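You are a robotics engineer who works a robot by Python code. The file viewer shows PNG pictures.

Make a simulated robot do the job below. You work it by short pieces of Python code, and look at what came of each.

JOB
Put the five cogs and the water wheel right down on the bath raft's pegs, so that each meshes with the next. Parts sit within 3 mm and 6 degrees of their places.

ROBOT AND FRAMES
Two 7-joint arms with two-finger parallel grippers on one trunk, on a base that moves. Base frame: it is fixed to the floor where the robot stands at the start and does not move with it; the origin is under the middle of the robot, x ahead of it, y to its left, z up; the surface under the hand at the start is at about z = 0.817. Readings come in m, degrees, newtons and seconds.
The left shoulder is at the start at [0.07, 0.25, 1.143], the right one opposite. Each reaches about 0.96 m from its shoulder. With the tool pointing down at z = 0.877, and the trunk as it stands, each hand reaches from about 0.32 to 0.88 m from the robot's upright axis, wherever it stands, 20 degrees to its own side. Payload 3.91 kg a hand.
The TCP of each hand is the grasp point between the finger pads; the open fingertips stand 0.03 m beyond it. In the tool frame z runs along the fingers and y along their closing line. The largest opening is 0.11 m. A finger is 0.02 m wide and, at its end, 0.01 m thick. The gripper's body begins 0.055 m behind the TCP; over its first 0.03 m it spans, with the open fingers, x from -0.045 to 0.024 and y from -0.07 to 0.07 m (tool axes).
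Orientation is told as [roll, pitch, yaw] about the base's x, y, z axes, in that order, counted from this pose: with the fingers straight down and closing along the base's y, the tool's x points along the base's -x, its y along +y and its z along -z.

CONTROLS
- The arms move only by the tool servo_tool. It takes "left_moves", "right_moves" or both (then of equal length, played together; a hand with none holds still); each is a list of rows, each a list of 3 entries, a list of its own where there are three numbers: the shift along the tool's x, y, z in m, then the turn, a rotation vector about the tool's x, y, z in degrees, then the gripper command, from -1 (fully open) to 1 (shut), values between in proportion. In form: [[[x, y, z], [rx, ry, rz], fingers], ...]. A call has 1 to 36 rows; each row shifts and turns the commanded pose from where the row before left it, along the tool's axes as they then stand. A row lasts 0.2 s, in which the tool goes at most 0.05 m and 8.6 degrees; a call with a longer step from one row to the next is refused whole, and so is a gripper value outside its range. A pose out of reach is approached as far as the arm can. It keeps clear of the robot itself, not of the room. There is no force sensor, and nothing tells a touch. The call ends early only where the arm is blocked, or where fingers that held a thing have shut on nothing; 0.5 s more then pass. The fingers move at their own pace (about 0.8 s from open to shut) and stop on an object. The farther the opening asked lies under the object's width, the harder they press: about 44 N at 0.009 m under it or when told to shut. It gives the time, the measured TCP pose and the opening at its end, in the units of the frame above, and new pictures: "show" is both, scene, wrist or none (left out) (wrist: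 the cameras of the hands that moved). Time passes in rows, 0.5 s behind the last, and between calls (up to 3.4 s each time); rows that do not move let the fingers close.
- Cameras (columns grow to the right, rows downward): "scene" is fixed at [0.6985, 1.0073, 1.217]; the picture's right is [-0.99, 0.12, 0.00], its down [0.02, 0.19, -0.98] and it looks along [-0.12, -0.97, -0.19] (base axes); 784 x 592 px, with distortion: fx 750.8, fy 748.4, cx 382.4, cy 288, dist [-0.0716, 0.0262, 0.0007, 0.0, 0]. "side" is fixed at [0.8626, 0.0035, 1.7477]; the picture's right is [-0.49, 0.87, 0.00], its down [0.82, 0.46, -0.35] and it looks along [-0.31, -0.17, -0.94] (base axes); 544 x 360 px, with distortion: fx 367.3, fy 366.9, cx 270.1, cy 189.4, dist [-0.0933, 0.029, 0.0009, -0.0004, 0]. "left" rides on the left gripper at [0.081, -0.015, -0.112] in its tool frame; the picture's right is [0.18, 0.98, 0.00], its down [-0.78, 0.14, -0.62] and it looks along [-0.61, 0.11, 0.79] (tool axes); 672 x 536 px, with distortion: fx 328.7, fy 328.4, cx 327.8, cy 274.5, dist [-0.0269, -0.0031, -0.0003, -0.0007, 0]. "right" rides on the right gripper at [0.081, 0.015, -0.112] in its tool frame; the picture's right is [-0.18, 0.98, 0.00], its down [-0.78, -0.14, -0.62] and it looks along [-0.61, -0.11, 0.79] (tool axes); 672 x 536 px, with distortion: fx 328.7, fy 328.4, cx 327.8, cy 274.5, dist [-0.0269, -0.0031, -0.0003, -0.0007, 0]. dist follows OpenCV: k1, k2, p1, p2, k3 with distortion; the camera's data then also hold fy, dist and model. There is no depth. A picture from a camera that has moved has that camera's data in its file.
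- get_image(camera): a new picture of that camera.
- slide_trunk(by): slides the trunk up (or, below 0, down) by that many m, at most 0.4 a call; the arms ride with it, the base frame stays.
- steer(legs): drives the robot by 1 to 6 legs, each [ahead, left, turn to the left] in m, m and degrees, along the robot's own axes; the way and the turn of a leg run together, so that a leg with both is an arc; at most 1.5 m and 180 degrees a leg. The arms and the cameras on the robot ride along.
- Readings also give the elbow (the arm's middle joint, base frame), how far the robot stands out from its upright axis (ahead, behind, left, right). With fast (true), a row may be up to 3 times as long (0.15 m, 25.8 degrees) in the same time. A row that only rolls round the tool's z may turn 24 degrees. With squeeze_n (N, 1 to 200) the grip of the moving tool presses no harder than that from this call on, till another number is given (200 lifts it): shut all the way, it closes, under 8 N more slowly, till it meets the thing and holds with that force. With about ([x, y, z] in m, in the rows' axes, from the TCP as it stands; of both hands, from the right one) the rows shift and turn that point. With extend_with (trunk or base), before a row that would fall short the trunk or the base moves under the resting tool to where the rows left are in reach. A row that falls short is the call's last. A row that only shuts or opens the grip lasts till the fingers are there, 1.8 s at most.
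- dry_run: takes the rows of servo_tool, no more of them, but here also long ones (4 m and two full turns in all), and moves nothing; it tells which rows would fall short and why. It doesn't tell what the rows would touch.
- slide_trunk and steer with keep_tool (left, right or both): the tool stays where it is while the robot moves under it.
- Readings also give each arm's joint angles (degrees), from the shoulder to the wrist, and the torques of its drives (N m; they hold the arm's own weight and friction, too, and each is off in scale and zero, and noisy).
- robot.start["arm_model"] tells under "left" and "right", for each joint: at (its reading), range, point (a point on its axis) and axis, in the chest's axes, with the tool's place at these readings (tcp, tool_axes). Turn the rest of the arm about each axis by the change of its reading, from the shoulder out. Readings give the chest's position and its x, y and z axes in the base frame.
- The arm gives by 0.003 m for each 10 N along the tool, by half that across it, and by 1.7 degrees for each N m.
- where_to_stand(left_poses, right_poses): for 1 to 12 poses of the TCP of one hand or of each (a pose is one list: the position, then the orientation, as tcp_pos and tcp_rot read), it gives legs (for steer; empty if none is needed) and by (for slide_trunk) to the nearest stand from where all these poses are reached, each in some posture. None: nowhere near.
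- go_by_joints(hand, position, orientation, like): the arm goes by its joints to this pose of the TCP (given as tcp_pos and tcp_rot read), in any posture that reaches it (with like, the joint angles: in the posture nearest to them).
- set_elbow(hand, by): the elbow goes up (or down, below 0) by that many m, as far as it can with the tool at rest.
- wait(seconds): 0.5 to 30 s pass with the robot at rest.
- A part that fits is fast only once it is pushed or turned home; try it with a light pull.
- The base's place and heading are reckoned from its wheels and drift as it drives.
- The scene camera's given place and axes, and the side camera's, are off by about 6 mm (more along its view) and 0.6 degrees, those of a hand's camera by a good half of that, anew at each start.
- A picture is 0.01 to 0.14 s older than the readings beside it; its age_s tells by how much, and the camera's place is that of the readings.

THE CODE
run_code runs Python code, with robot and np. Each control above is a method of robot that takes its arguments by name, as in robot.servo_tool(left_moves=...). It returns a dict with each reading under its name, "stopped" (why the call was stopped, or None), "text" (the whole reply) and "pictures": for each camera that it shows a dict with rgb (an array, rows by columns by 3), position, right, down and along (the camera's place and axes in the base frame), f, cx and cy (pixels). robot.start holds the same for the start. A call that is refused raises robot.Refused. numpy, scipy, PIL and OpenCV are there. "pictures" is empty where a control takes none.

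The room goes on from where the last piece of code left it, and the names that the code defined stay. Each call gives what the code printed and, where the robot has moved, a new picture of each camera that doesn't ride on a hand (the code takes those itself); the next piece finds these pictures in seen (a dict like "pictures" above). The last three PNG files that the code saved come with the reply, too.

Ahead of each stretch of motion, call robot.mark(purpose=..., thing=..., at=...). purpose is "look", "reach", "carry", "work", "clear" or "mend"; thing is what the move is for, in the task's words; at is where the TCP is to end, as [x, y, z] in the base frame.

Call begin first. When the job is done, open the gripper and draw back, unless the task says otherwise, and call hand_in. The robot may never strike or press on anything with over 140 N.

Request:
begin()

```text
The code runs in /workdir/runs/start0.
clock: 0.0
left_tcp_pos: [0.602, 0.0793, 1.1751]
left_tcp_rot: [0.1, 0.1, 0.1]
left_gripper_width: 0.11
left_joint angles: [98.7, 21.2, -68.3, 84.4, 96.2, -115.3, 66.2]
left_joint torques: [24.1, -1.69, 12.85, -1.7, 0.09, 0.13, 0.19]
left_elbow: [0.4441, 0.3783, 1.2074]
right_tcp_pos: [0.4715, -0.3016, 1.1115]
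right_tcp_rot: [0.0, 0.1, 0.0]
right_gripper_width: 0.1099
right_joint angles: [87.1, 59.0, -59.5, 118.0, -77.6, 115.2, -118.6]
right_joint torques: [15.59, 0.35, 9.19, -1.26, 0.01, 0.03, 0.11]
right_elbow: [0.2897, -0.5858, 1.141]
trunk travel left (down, up): [-0.578, 0.362]
robot x, y, heading: [0.0031, 0.0031, 0.1]
stands out: [0.655, 0.29, 0.458, 0.667]
chest position: [0.0053, 0.0006, 1.1422]
chest axes: [[1.0, 0.0, -0.004], [0.0, 1.0, 0.001], [0.004, -0.001, 1.0]]
at 0 s; pictures: scene, side
```

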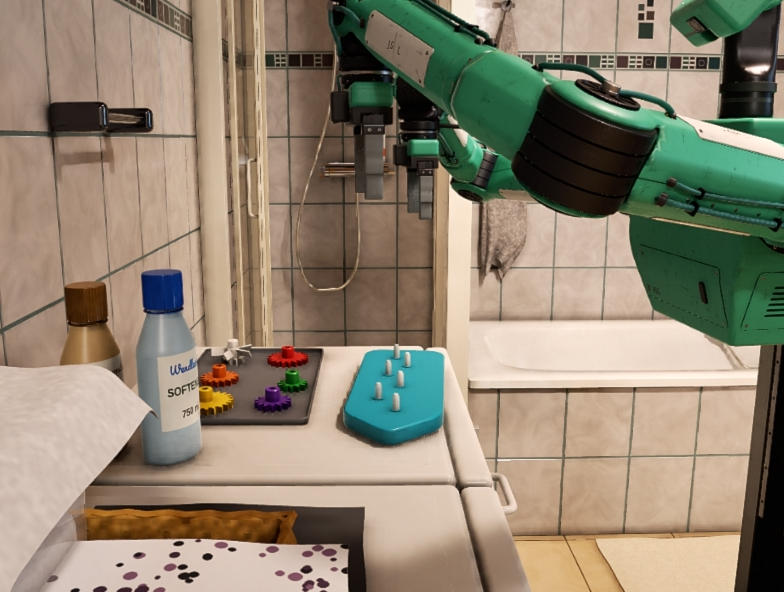

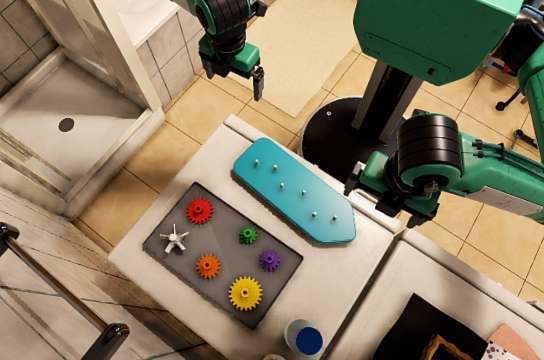

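```python
import cv2, json
from PIL import Image
print(robot.start.keys())
P={}
for c in ['scene','side','left','right']:
    r=robot.get_image(camera=c)
    p=r['pictures'][c]; P[c]=p
    print(c,{k:(v if k!='rgb' else v.shape) for k,v in p.items()})
    Image.fromarray(p['rgb']).save(f'{c}0.png')
print(robot.start['arm_model'])
print(robot.start['text'])
def crop(im,x0,y0,x1,y1,s,name):
    o=cv2.resize(im[y0:y1,x0:x1],None,fx=s,fy=s,interpolation=cv2.INTER_CUBIC)
    Image.fromarray(o).save(name)
crop(P['side']['rgb'],130,120,370,340,5,'c.png')
```

```text
dict_keys(['stopped', 'text', 'clock', 'left_tcp_pos', 'left_tcp_rot', 'left_gripper_width', 'left_joint angles', 'left_joint torques', 'left_elbow', 'right_tcp_pos', 'right_tcp_rot', 'right_gripper_width', 'right_joint angles', 'right_joint torques', 'right_elbow', 'trunk travel left (down, up)', 'robot x, y, heading', 'stands out', 'chest position', 'chest axes', 'pictures', 'arm_model'])
scene {'position': array([0.6985, 1.0073, 1.217 ]), 'right': array([-0.9925,  0.122 ,  0.    ]), 'down': array([ 0.0237,  0.1931, -0.9809]), 'along': array([-0.1196, -0.9736, -0.1946]), 'f': 750.8, 'cx': 382.4, 'cy': 288.0, 'fy': 748.4, 'dist': array([-0.0716,  0.0262,  0.0007,  0.    ,  0.    ]), 'model': 'radial', 'age_s': 0.116, 'rgb': (592, 784, 3)}
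side {'position': array([0.8626, 0.0035, 1.7477]), 'right': array([-0.4865,  0.8737,  0.    ]), 'down': array([ 0.8177,  0.4553, -0.3523]), 'along': array([-0.3077, -0.1714, -0.9359]), 'f': 367.3, 'cx': 270.1, 'cy': 189.4, 'fy': 366.9, 'dist': array([-0.0933,  0.029 ,  0.0009, -0.0004,  0.    ]), 'model': 'radial', 'age_s': 0.114, 'rgb': (360, 544, 3)}
left {'position': array([0.5211, 0.0635, 1.286 ]), 'right': array([-0.1784,  0.984 ,  0.0029]), 'down': array([0.7765, 0.1389, 0.6146]), 'along': array([ 0.6044,  0.1118, -0.7888]), 'f': 328.7, 'cx': 327.8, 'cy': 274.5, 'fy': 328.4, 'dist': array([-0.0269, -0.0031, -0.0003, -0.0007,  0.    ]), 'model': 'radial', 'age_s': 0.09, 'rgb': (536, 672, 3)}
right {'position': array([ 0.3921, -0.2882,  1.2222]), 'right': array([0.1779, 0.984 , 0.0013]), 'down': array([ 0.7768, -0.1413,  0.6138]), 'along': array([ 0.6042, -0.1082, -0.7895]), 'f': 328.7, 'cx': 327.8, 'cy': 274.5, 'fy': 328.4, 'dist': array([-0.0269, -0.0031, -0.0003, -0.0007,  0.    ]), 'model': 'radial', 'age_s': 0.108, 'rgb': (536, 672, 3)}
{'left': {'at': [98.74, 21.15, -68.34, 84.4, 96.21, -115.26, 66.24], 'range': [[-66.0, 170.0], [-23.0, 147.0], [-147.0, 147.0], [2.0, 144.0], [-164.0, 164.0], [-115.0, 115.0], [-172.0, 172.0]], 'point': [[0.0654, 0.1755, 0.0004], [0.0654, 0.2511, 0.0004], [0.176, 0.2944, 0.0178], [0.4394, 0.3782, 0.0667], [0.5001, 0.2891, 0.1197], [0.5913, 0.0811, 0.2278], [0.5917, 0.081, 0.1728]], 'axis': [[0.0, -1.0, 0.001], [-0.1558, 0.0009, 0.9878], [-0.9212, -0.361, -0.145], [0.2764, -0.3451, -0.8969], [-0.3624, 0.827, -0.4299], [-0.9148, -0.404, -0.0059], [-0.0068, 0.0008, 1.0]], 'slides': [False, False, False, False, False, False, False], 'tcp': [0.5926, 0.0809, 0.0378], 'tool_axes': [[-1.0, -0.0011, -0.0068], [-0.0011, 1.0, -0.0008], [0.0068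, -0.0008, -1.0]]}, 'right': {'at': [87.06, 58.99, -59.48, 118.01, -77.59, 115.18, -118.65], 'range': [[-66.0, 170.0], [-23.0, 147.0], [-147.0, 147.0], [2.0, 144.0], [-164.0, 164.0], [-115.0, 115.0], [-172.0, 172.0]], 'point': [[0.0654, -0.1733, 0.0008], [0.0654, -0.2489, 0.0008], [0.1272, -0.3518, -0.002], [0.2865, -0.5829, 0.0008], [0.3537, -0.4997, 0.0555], [0.4621, -0.2998, 0.1631], [0.4625, -0.2999, 0.1081]], 'axis': [[0.0, -1.0, 0.001], [-0.0474, -0.001, -0.9989], [0.5145, -0.8571, -0.0236], [-0.394, -0.2608, 0.8813], [0.4307, 0.7947, 0.4277], [-0.8776, 0.4793, -0.0067], [0.0071, -0.0011, -1.0]], 'slides': [False, False, False, False, False, False, False], 'tcp': [0.4634, -0.3, -0.0269], 'tool_axes': [[-1.0, -0.0001, -0.0071], [-0.0001, 1.0, -0.0011], [0.0071, -0.0011, -1.0]]}}
clock: 0.0
left_tcp_pos: [0.602, 0.0793, 1.1751]
left_tcp_rot: [0.1, 0.1, 0.1]
left_gripper_width: 0.11
left_joint angles: [98.7, 21.2, -68.3, 84.4, 96.2, -115.3, 66.2]
left_joint torques: [24.1, -1.69, 12.85, -1.7, 0.09, 0.13, 0.19]
left_elbow: [0.4441, 0.3783, 1.2074]
right_tcp_pos: [0.4715, -0.3016, 1.1115]
right_tcp_rot: [0.0, 0.1, 0.0]
right_gripper_width: 0.1099
right_joint angles: [87.1, 59.0, -59.5, 118.0, -77.6, 115.2, -118.6]
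right_joint torques: [15.59, 0.35, 9.19, -1.26, 0.01, 0.03, 0.11]
right_elbow: [0.2897, -0.5858, 1.141]
trunk travel left (down, up): [-0.578, 0.362]
robot x, y, heading: [0.0031, 0.0031, 0.1]
stands out: [0.655, 0.29, 0.458, 0.667]
chest position: [0.0053, 0.0006, 1.1422]
chest axes: [[1.0, 0.0, -0.004], [0.0, 1.0, 0.001], [0.004, -0.001, 1.0]]
at 0 s; pictures: left0.png, right0.png, c.png
```

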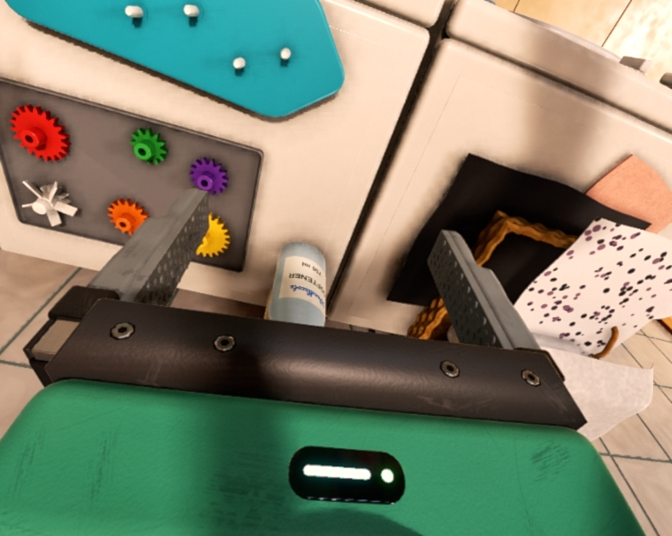

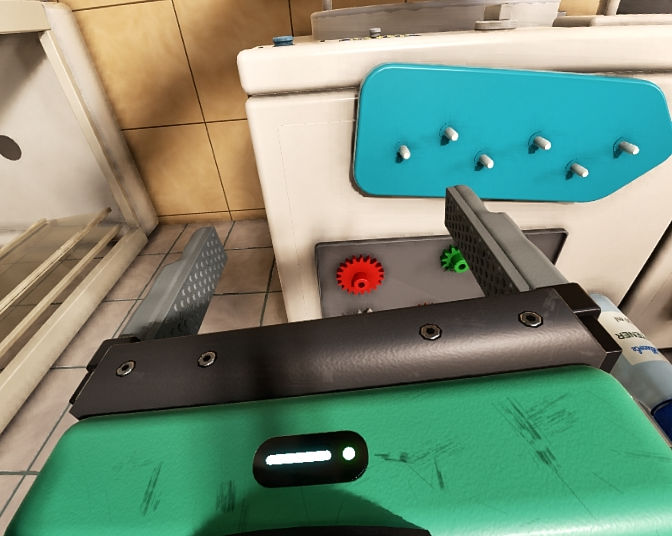

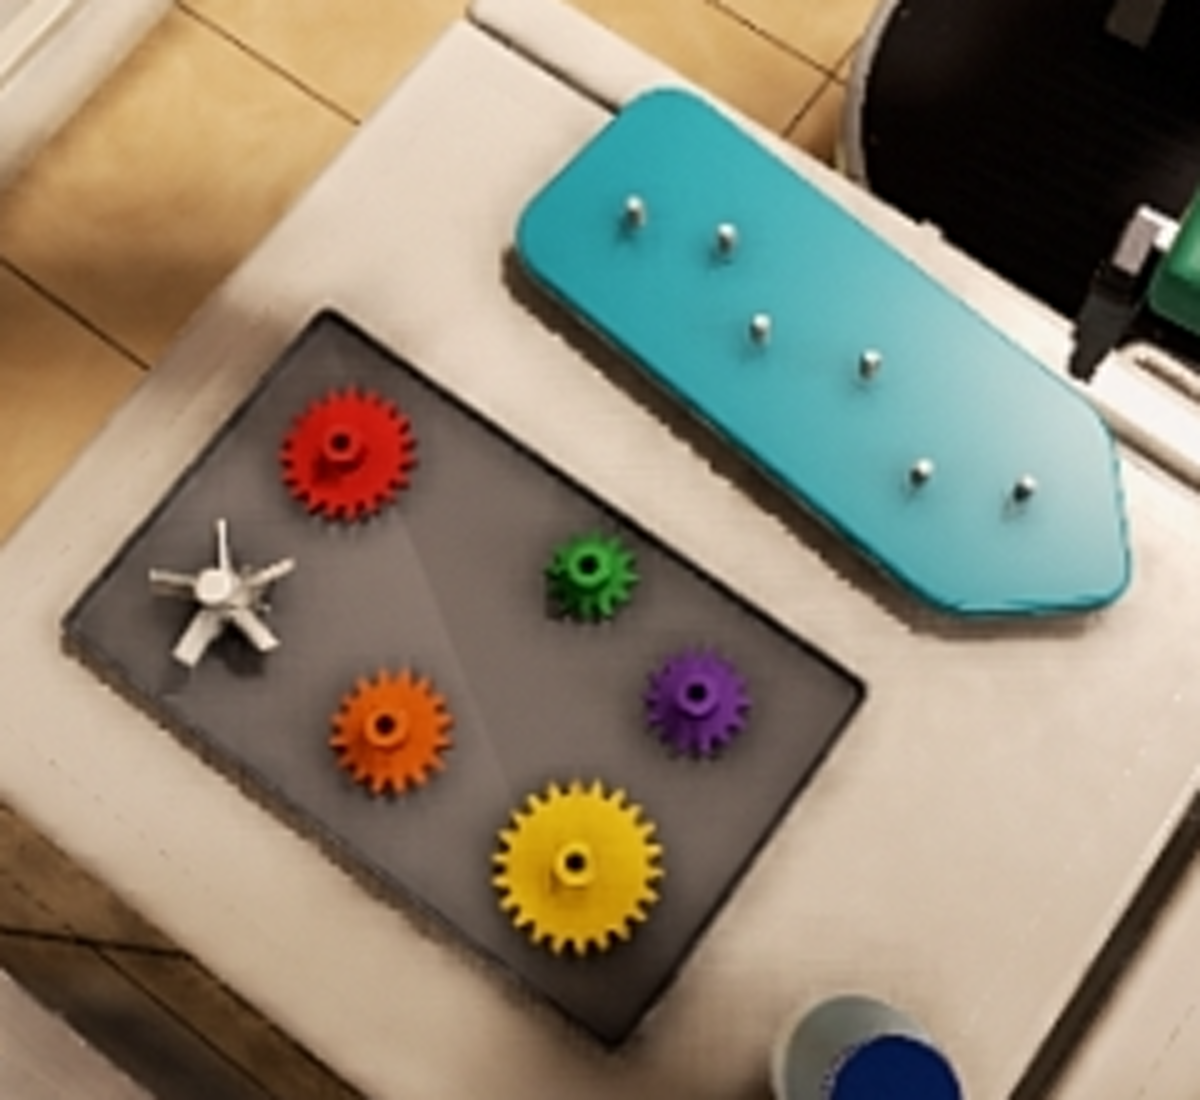

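```python
def avgpic(c,n=6):
    ims=[];
    for i in range(n):
        p=robot.get_image(camera=c)['pictures'][c]; ims.append(p['rgb'].astype(float))
    p=dict(p); p['rgb']=np.clip(np.mean(ims,0)+.5,0,255).astype(np.uint8)
    return p, np.std(ims,0).mean()
for c in ['scene','side','left','right']:
    P[c],s=avgpic(c); print(c,s)
print(robot.get_image(camera='side').keys(), robot.get_image(camera='side')['text'])
crop(P['scene']['rgb'],180,320,460,460,5,'a.png')
crop(P['left']['rgb'],0,0,350,280,4,'b.png')
crop(P['right']['rgb'],310,50,672,330,4,'c.png')
```

```text
scene 0.6604911357272971
side 0.6594400984374768
left 4.302091933533661
right 7.330453886624483
dict_keys(['stopped', 'text', 'taken', 'pictures']) taken
at 0 s; pictures: a.png, b.png, c.png
```

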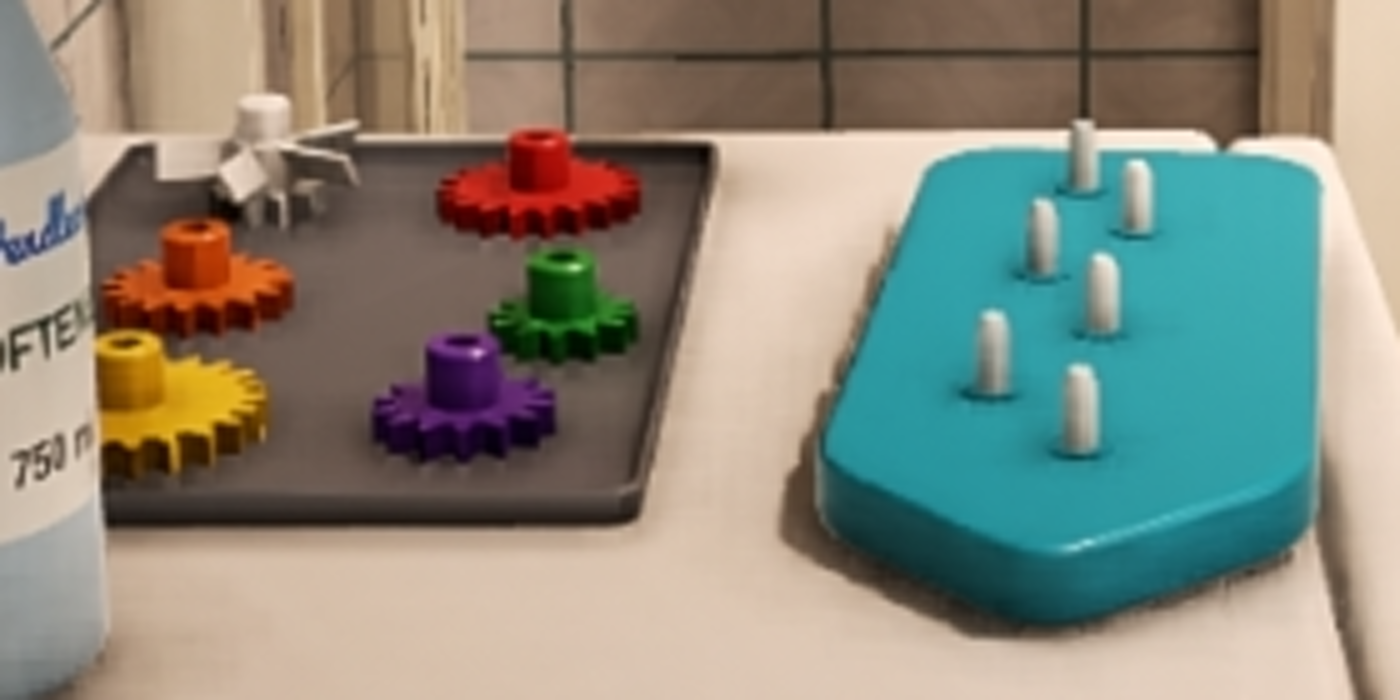

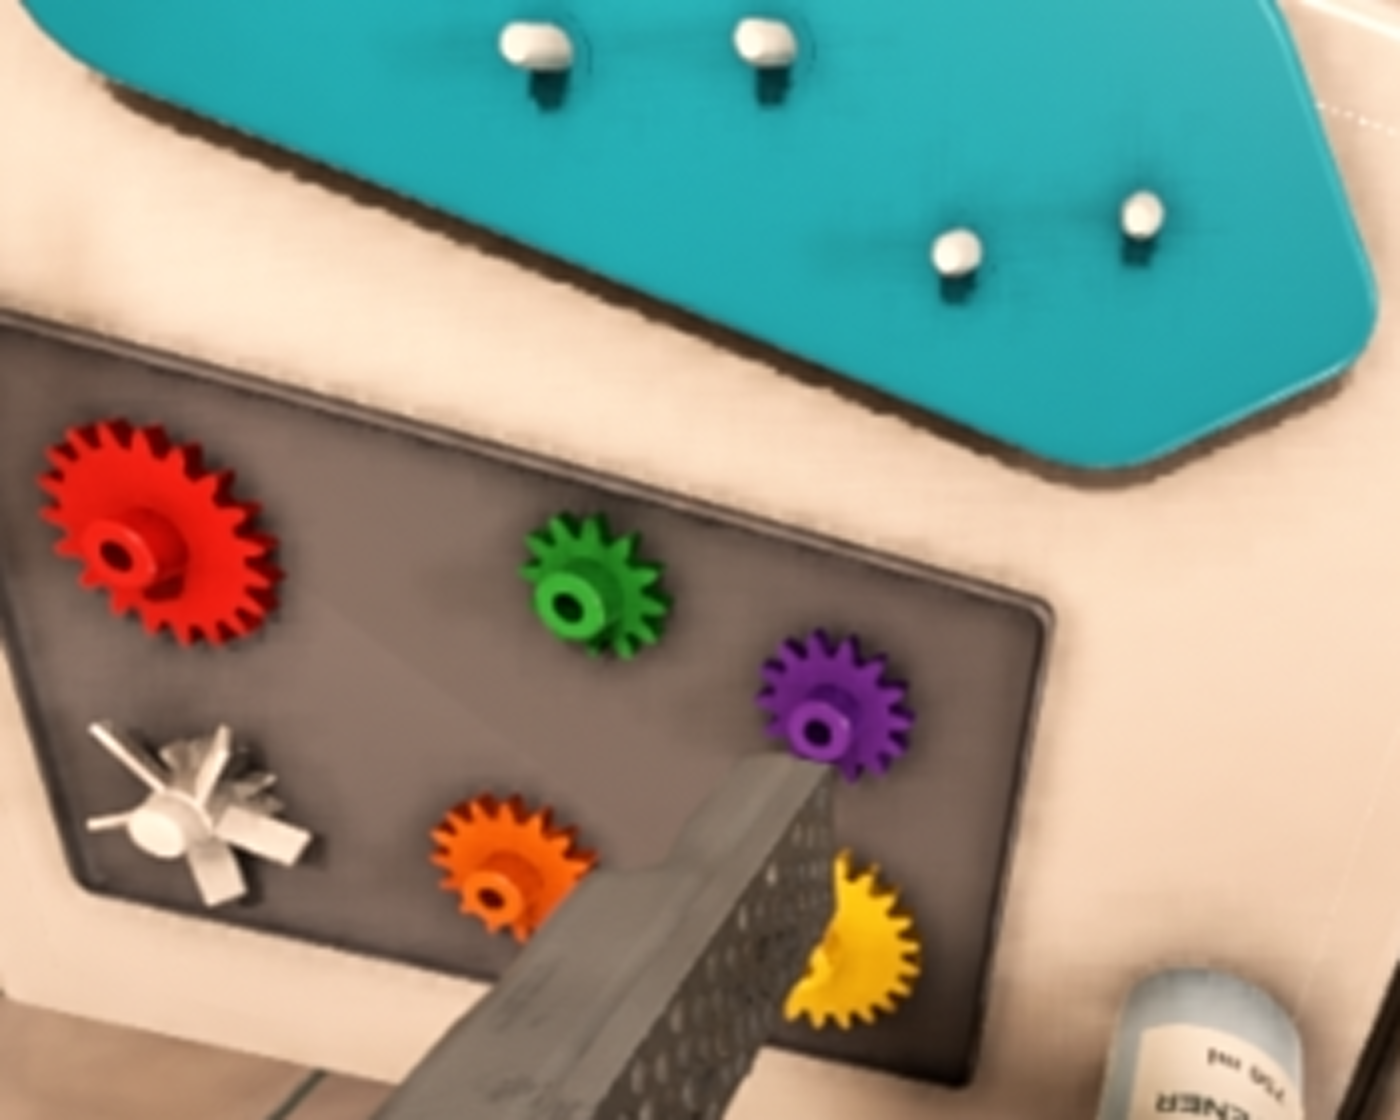

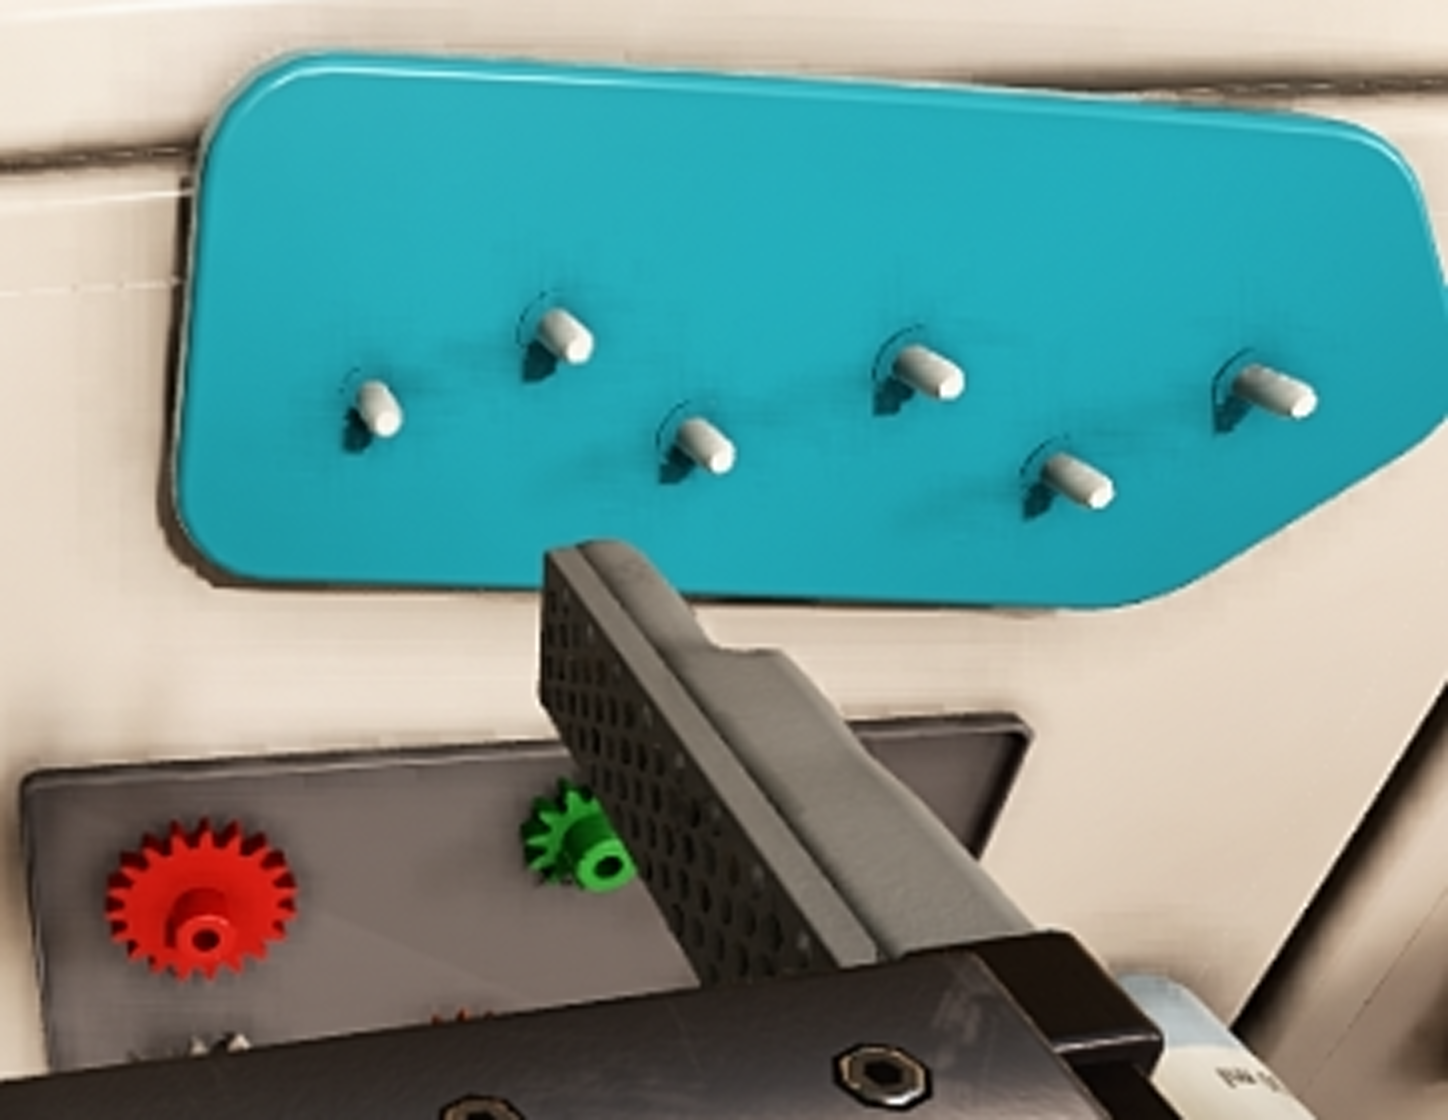

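```python
from scipy.spatial.transform import Rotation as Rot
from scipy.optimize import least_squares
np.set_printoptions(precision=4,suppress=True,linewidth=160)
def camR(p):
    R=np.array([p['right'],p['down'],p['along']]).T
    u,s,vt=np.linalg.svd(R); return u@vt
def corr(p,d):
    R=camR(p); q=dict(p); q['position']=np.array(p['position'])+R@d[:3]
    R2=R@Rot.from_rotvec(d[3:6]).as_matrix(); q['right'],q['down'],q['along']=R2.T; return q
def proj(p,X):
    X=np.atleast_2d(X); c=(X-p['position'])@camR(p)
    x=c[:,0]/c[:,2]; y=c[:,1]/c[:,2]; k1,k2,p1,p2,k3=p['dist']; r2=x*x+y*y
    f=1+k1*r2+k2*r2*r2+k3*r2**3
    xd=x*f+2*p1*x*y+p2*(r2+2*x*x); yd=y*f+p1*(r2+2*y*y)+2*p2*x*y
    return np.c_[p['f']*xd+p['cx'],p['fy']*yd+p['cy']]
def ray(p,uv):
    K=np.array([[p['f'],0,p['cx']],[0,p['fy'],p['cy']],[0,0,1]])
    n=cv2.undistortPointsIter(np.array(uv,float).reshape(-1,1,2),K,np.array(p['dist']),None,None,(3,50,1e-9)).reshape(-1,2)
    return np.c_[n,np.ones(len(n))]@camR(p).T
def onz(p,uv,z):
    d=ray(p,uv); return p['position']+d*((z-p['position'][2])/d[:,2])[:,None]
def unc(uv,x0,y0,s): return (np.array(uv)+.5)/s-.5+[x0,y0]
obs=[]
def add(c,fr,d):
    for k,v in d.items(): obs.append((c,P[c],k,unc(v,*fr)))
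add('side',(130,120,5),dict(p1=(634,207),p2=(726,234),p3=(760,323),p4=(870,359),p5=(922,468),p6=(1024,486),red=(340,442),green=(589,565),purple=(696,692),orange=(385,724),yellow=(575,862),wheel=(212,585)))
add('scene',(180,320,5),dict(p1=(1083,121),p2=(1137,161),p3=(1042,200),p4=(1102,255),p5=(993,312),p6=(1080,366),red=(540,135),green=(562,257),purple=(463,342),orange=(196,226),yellow=(126,341),wheel=(263,100)))
add('left',(0,0,4),dict(p3=(515,42),p4=(750,38),p5=(953,253),p6=(1143,213),red=(116,553),green=(568,604),purple=(817,732),orange=(490,898),wheel=(155,832)))
add('right',(310,50,4),dict(p1=(387,423),p2=(579,349),p3=(721,459),p4=(951,385),p5=(1101,494),p6=(1302,403),red=(205,938),green=(608,866)))
names=['p1','p2','p3','p4','p5','p6','red','green','purple','orange','yellow','wheel']
cams=['scene','side','left','right']
X0=np.array([onz(P['side'],o[3],.86)[0] for o in obs[:12]])
sig={'scene':[.004,.004,.007]+[.007]*3,'side':[.004,.004,.007]+[.007]*3,'left':[.002,.002,.003]+[.004]*3,'right':[.002,.002,.003]+[.004]*3}
def res(v):
    X=v[:36].reshape(-1,3); D=v[36:].reshape(4,6); r=[]
    for c,p,k,uv in obs: r+=list((proj(corr(p,D[cams.index(c)]),X[names.index(k)])[0]-uv)/.4)
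    for i,c in enumerate(cams): r+=list(D[i]/sig[c])
    return np.array(r)
s=least_squares(res,np.r_[X0.ravel(),np.zeros(24)],x_scale=.001)
X=dict(zip(names,s.x[:36].reshape(-1,3))); D=dict(zip(cams,s.x[36:].reshape(4,6)))
for k in X: print(k,X[k])
print(D, np.sqrt(np.mean(s.fun**2)))
for i in range(5): print(i+1,np.linalg.norm((X[names[i]]-X[names[i+1]])[:2]))
def ortho(p,cx,cy,z,half,n=500):
    # image: up=-x (towards robot), right=+y
    g=(np.arange(n)+.5)/n*2*half-half
    yy,xx=np.meshgrid(g,g); W=np.c_[cx+xx.ravel(),cy+yy.ravel(),np.full(n*n,z)]
    uv=proj(p,W).astype(np.float32).reshape(n,n,2)
    return cv2.remap(p['rgb'],uv[...,0],uv[...,1],cv2.INTER_CUBIC)
for c,f in [('side','a.png'),('left','b.png')]:
    t=[ortho(corr(P[c],D[c]),X[k][0],X[k][1],X['red'][2]-.02,.05,450) for k in names[6:]]
    Image.fromarray(np.vstack([np.hstack(t[:3]),np.hstack(t[3:])])).save(f)
```

```text
p1 [ 0.5191 -0.2242  0.868 ]
p2 [ 0.5085 -0.1738  0.8678]
p3 [ 0.5451 -0.1338  0.8681]
p4 [ 0.5348 -0.0746  0.8684]
p5 [ 0.5739 -0.0242  0.8678]
p6 [0.5559 0.0254 0.8678]
red [ 0.7034 -0.2942  0.8502]
green [ 0.6964 -0.1494  0.8505]
purple [ 0.7267 -0.0707  0.8502]
orange [ 0.8151 -0.196   0.8507]
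yellow [ 0.8259 -0.0807  0.8508]
wheel [ 0.8001 -0.3049  0.8628]
{'scene': array([ 0.0004,  0.0023,  0.0084, -0.0019,  0.0034,  0.0019]), 'side': array([ 0.0006,  0.0005, -0.0098, -0.0008,  0.0045, -0.0037]), 'left': array([ 0.0006, -0.0006,  0.002 , -0.0013,  0.0002, -0.0014]), 'right': array([-0.0004,  0.0006, -0.0018,  0.0012,  0.0014,  0.003 ])} 0.4377632616539915
1 0.05149609030280909
2 0.05424710348756815
3 0.06005398806399359
4 0.06378827948927171
5 0.05267112424491798
at 0 s; pictures: a.png, b.png
```

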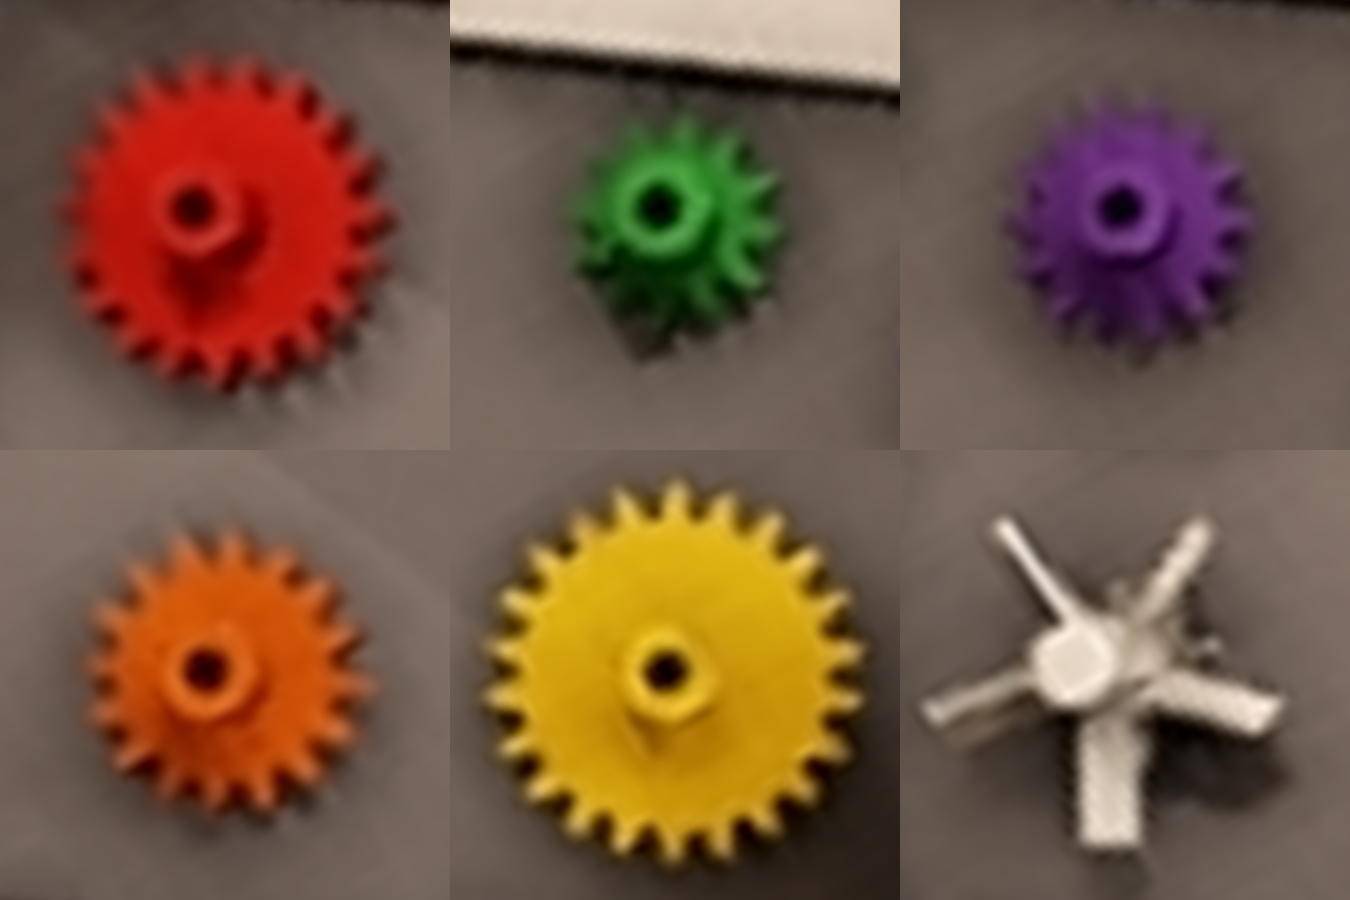

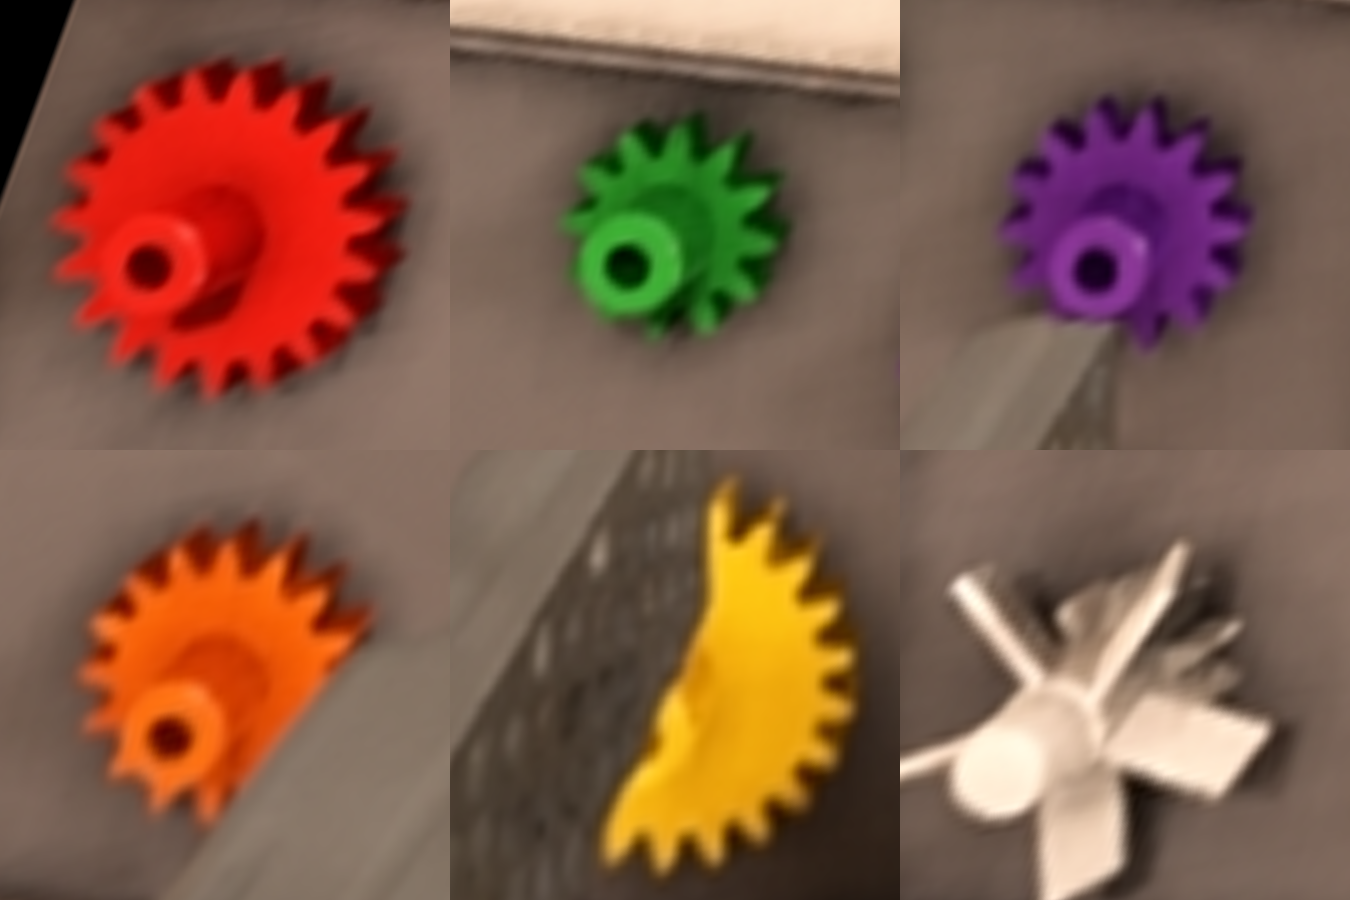

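```python
from scipy.ndimage import map_coordinates
def samp(p,W):
    uv=proj(p,W); im=p['rgb'].astype(float)
    return np.stack([map_coordinates(im[...,i],[uv[:,1],uv[:,0]],order=1) for i in range(3)],1)
ps=corr(P['side'],D['side'])
th=np.arange(720)*np.pi/360
for k,r in dict(red=.033,green=.020,purple=.0235,orange=.028,yellow=.0395).items():
    v=samp(ps,np.c_[X[k][0]+r*np.cos(th),X[k][1]+r*np.sin(th),np.full(720,.831)])
    sat=v.max(1)-v.min(1); F=np.fft.rfft(sat); a=np.abs(F); a[:8]=0; n=np.argsort(-a)[:3]
    print(k,n,a[n].round(), 'phase',np.degrees(-np.angle(F[n[0]]))/n[0])
print('base rim',onz(ps,[(300,140),(302,155),(310,115),(330,100),(355,96),(470,130),(480,145)],.25))
print('machine front',onz(ps,[(232,114),(290,148),(400,222)],.81))
print('bottle cap', onz(ps,[(309,341)],1.02))
pl=[[X[k][0],X[k][1],z,0,0,0] for k in ['yellow','orange','wheel'] for z in (.865,.93)]+[[X[k][0],X[k][1],z,0,0,0] for k in ['p1','p2','p6'] for z in (.885,.95)]
print(robot.where_to_stand(right_poses=pl))
r0=robot.start
for k in ['orange','yellow','wheel']:
    d=np.array([X[k][0],X[k][1],.865])-r0['right_tcp_pos']
    print(k,robot.dry_run(right_moves=[[[-d[0],d[1],-d[2]],[0,0,0],-1]])['text'])
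crop(P['right']['rgb'],220,0,672,130,3,'a.png')
crop(P['side']['rgb'],270,40,544,260,4,'b.png')
crop(P['scene']['rgb'],300,0,560,240,4,'c.png')
```

```text
red [19 18 12] [3539. 1121.  717.] phase -0.9003098248296738
green [12  9 11] [1587.  516.  416.] phase -6.600825375363203
purple [14 15 13] [1459.  786.  426.] phase -12.279390801390491
orange [16  8 14] [5657.  725.  622.] phase -4.399354777525129
yellow [22 21 23] [7962. 1481. 1086.] phase -0.529729734795051
base rim [[ 0.0866 -0.2617  0.25  ]
 [ 0.1506 -0.2182  0.25  ]
 [-0.057  -0.2824  0.25  ]
 [-0.182  -0.2359  0.25  ]
 [-0.2652 -0.1389  0.25  ]
 [-0.374   0.4294  0.25  ]
 [-0.3197  0.4978  0.25  ]]
machine front [[ 0.3978 -0.3807  0.81  ]
 [ 0.4135 -0.1754  0.81  ]
 [ 0.463   0.1889  0.81  ]]
bottle cap [[0.8525 0.0871 1.02  ]]
{'stopped': None, 'text': 'legs: [[0.075, 0.075, 0.0], [0.0, 0.0, 15.0]]\nby: 0.0', 'legs': [[0.075, 0.075, 0.0], [0.0, 0.0, 15.0]], 'by': 0.0, 'pictures': {}}
orange every row is in reach
yellow right hand would fall short: row 1 (row 1: the arm is stretched; short by 0.009 m and 0.0 degrees; no clear posture reaches the last pose from here; it does with the base 0.1 m ahead and 0.0 to the left; it does with the tool turned by [21.0, -21.0, 0.0] degrees about the base axes; with extend_with the robot looks for a place from which the rows are in reach)
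wheel every row is in reach
at 0 s; pictures: scene, side, a.png, b.png, c.png
```

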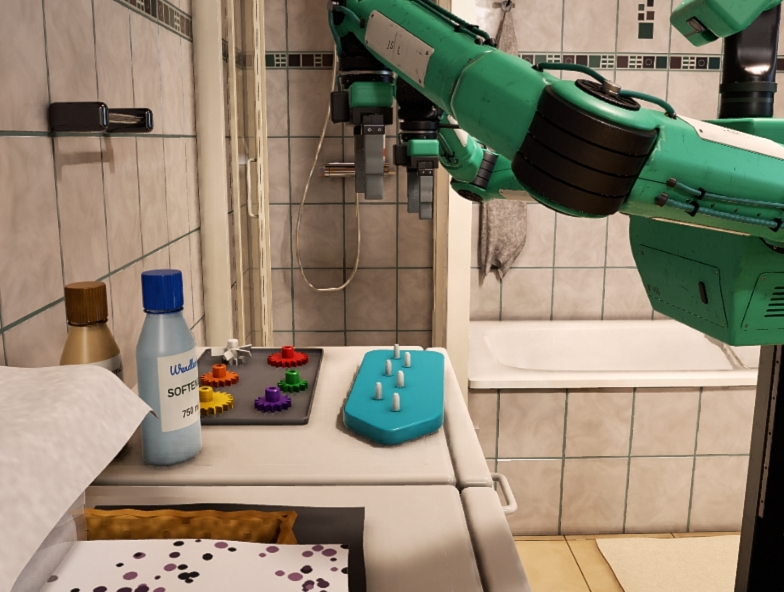

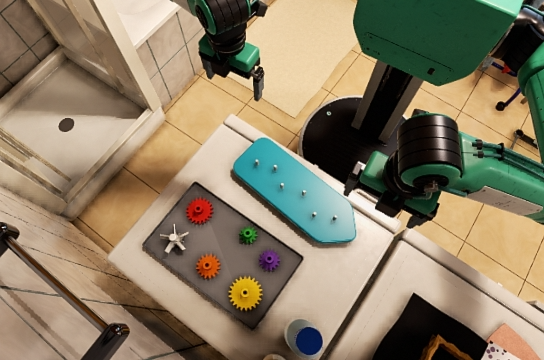

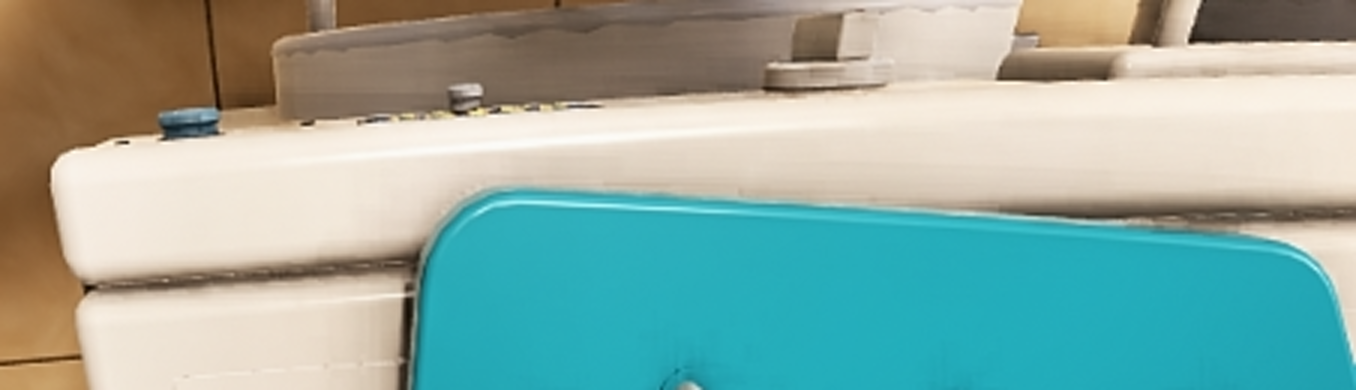

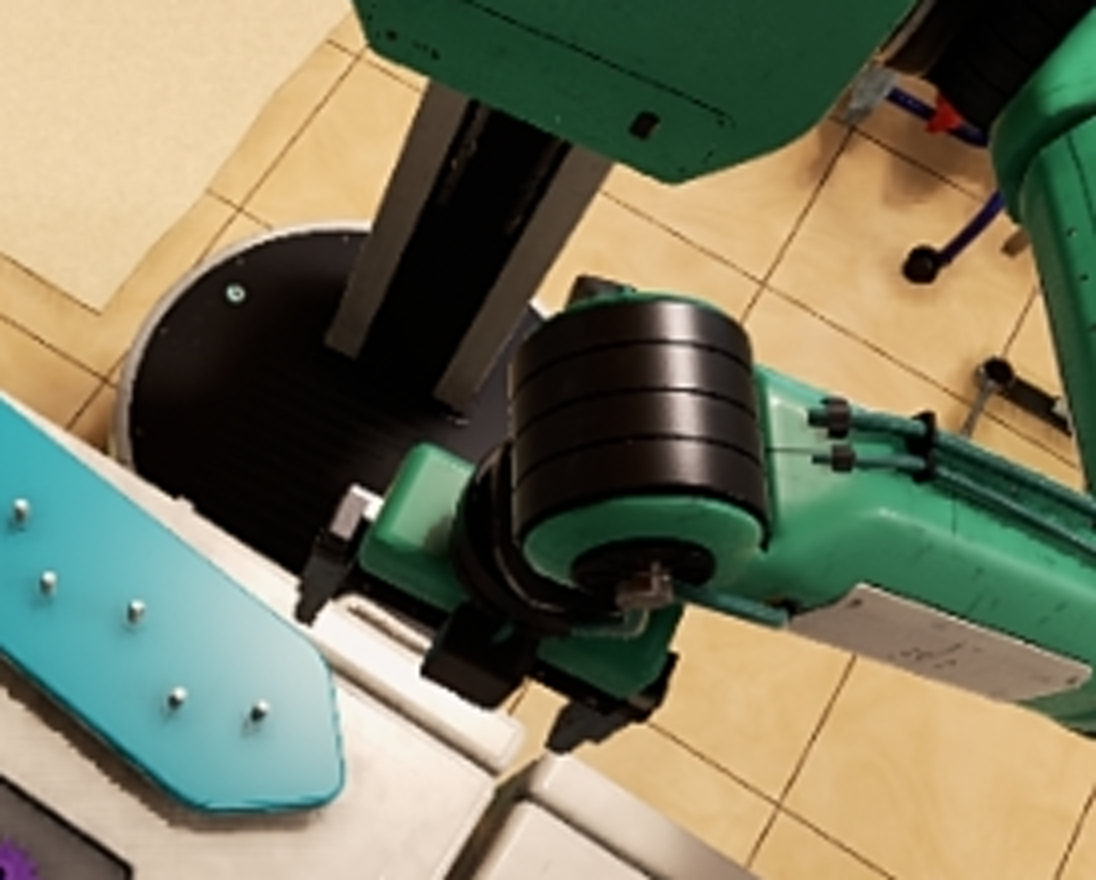

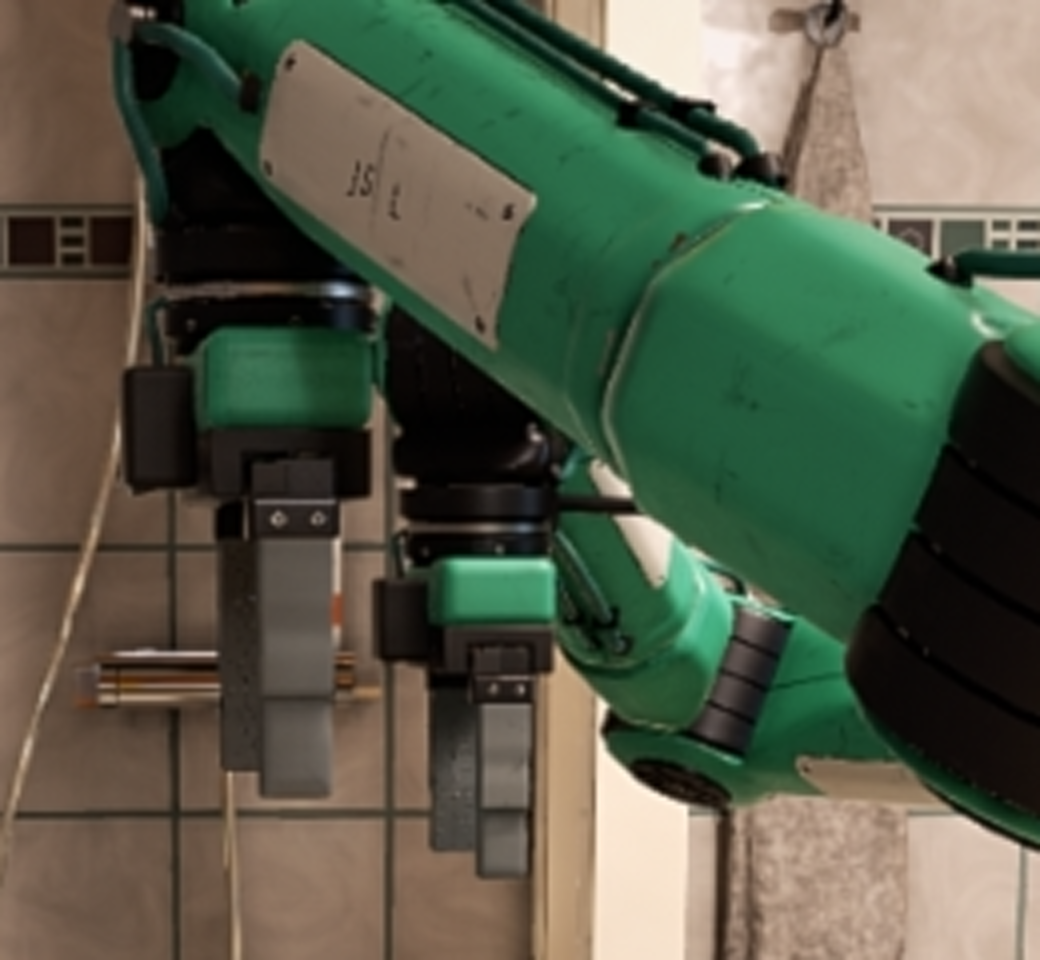

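```python
def tri(lst):
    A=np.zeros((3,3)); b=np.zeros(3)
    for p,uv in lst:
        d=ray(p,uv)[0]; d/=np.linalg.norm(d); M=np.eye(3)-np.outer(d,d); A+=M; b+=M@p['position']
    x=np.linalg.solve(A,b); return x,[np.round(proj(p,x)[0]-uv,1) for p,uv in lst]
pc=corr(P['scene'],D['scene'])
print('bar near',tri([(pc,(97,117)),(ps,(120,330))]))
print('bar far',tri([(pc,(143,120)),(ps,(10,232))]))
print('cap',tri([(pc,(162,272)),(ps,(309,341))]))
def Rtool(rpy): return Rot.from_euler('xyz',rpy,degrees=True).as_matrix()@np.diag([-1.,1,-1])
Rt=Rtool(r0['right_tcp_rot']); T=np.array(r0['right_tcp_pos'])
im=P['right']['rgb']; S=5
big=cv2.resize(im,None,fx=S,fy=S,interpolation=cv2.INTER_CUBIC)
for x in(-.01,.01):
    for y in(-.055,.055):
        u=proj(P['right'],T+Rt@[x,y,.03])[0]; print(x,y,u)
        cv2.circle(big,tuple(np.round((u+.5)*S-.5).astype(int)),3,(255,0,255),-1)
Image.fromarray(np.hstack([big[170*S:330*S,130*S:270*S],big[170*S:330*S,410*S:550*S]])).save('a.png')
```

```text
bar near (array([ 0.9706, -0.1608,  1.2469]), [array([1.7, 0.2]), array([-0.7,  1.7])])
bar far (array([ 0.9454, -0.3857,  1.2479]), [array([1.2, 0. ]), array([-0.7,  1.2])])
cap (array([0.8518, 0.083 , 1.055 ]), [array([-1.2,  0.1]), array([ 0.2, -0.8])])
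-0.01 -0.055 [229.6492 260.6082]
-0.01 0.055 [443.2232 227.9675]
0.01 -0.055 [215.082  227.9061]
0.01 0.055 [444.6291 190.1152]
at 0 s; pictures: a.png
```

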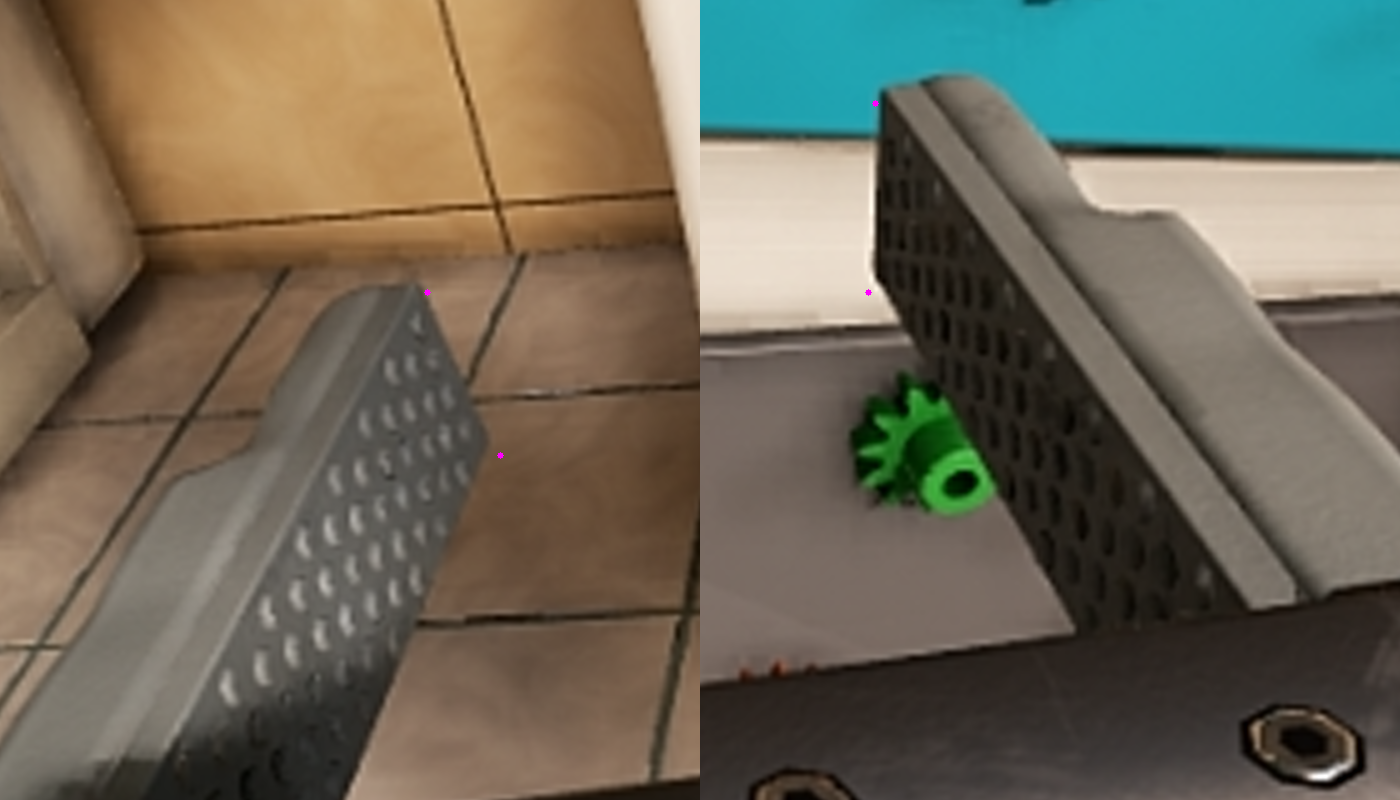

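```python
fing0=[((.01,-.055,.03),unc((419,284),130,170,5)),((-.01,-.055,.03),unc((488,440),130,170,5)),((.01,.055,.03),unc((181,91),410,170,5)),((-.01,.055,.03),unc((175,277),410,170,5))]
V=[]
def mkview(p,r,tag):
    p=dict(p); p['T']=np.array(r['right_tcp_pos']); p['rpy']=np.array(r['right_tcp_rot']); p['Rt']=Rtool(r['right_tcp_rot']); p['w']=r['right_gripper_width']; p['tag']=tag; p['r']={k:v for k,v in r.items() if k!='pictures'}
    V.append(p); return p
mkview(P['right'],r0,'start')
def view(tag,n=8):
    p,_=avgpic('right',n); return mkview(p,last,tag)
robot.mark(purpose='reach',thing='orange cog',at=[0.536,-0.160,1.11])
last=robot.steer(legs=[[0,0,16]])
print(last['text'])
v=view('turned'); crop(v['rgb'],0,0,672,400,2,'a.png')
```

```text
clock: 1.4
left_tcp_pos: [0.5577, 0.2405, 1.1754]
left_tcp_rot: [0.1, 0.1, 16.2]
left_gripper_width: 0.11
left_joint angles: [98.7, 21.1, -68.3, 84.4, 96.3, -115.3, 66.3]
left_joint torques: [24.82, -1.8, 12.52, -1.98, 0.04, -0.01, 0.14]
left_elbow: [0.322, 0.4873, 1.2045]
right_tcp_pos: [0.5375, -0.1612, 1.1109]
right_tcp_rot: [0.1, 0.0, 16.1]
right_gripper_width: 0.1099
right_joint angles: [87.0, 59.0, -59.5, 117.9, -77.6, 115.2, -118.7]
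right_joint torques: [14.88, 1.06, 9.29, -1.45, -0.1, -0.02, 0.14]
right_elbow: [0.443, -0.4783, 1.1429]
trunk travel left (down, up): [-0.578, 0.362]
robot x, y, heading: [0.0039, -0.0021, 16.2]
stands out: [0.655, 0.29, 0.457, 0.668]
chest position: [0.005, -0.002, 1.1425]
chest axes: [[0.9609, 0.2769, -0.0039], [-0.2769, 0.9609, 0.0017], [0.0042, -0.0005, 1.0]]
at 1 s; pictures: scene, side, a.png
```

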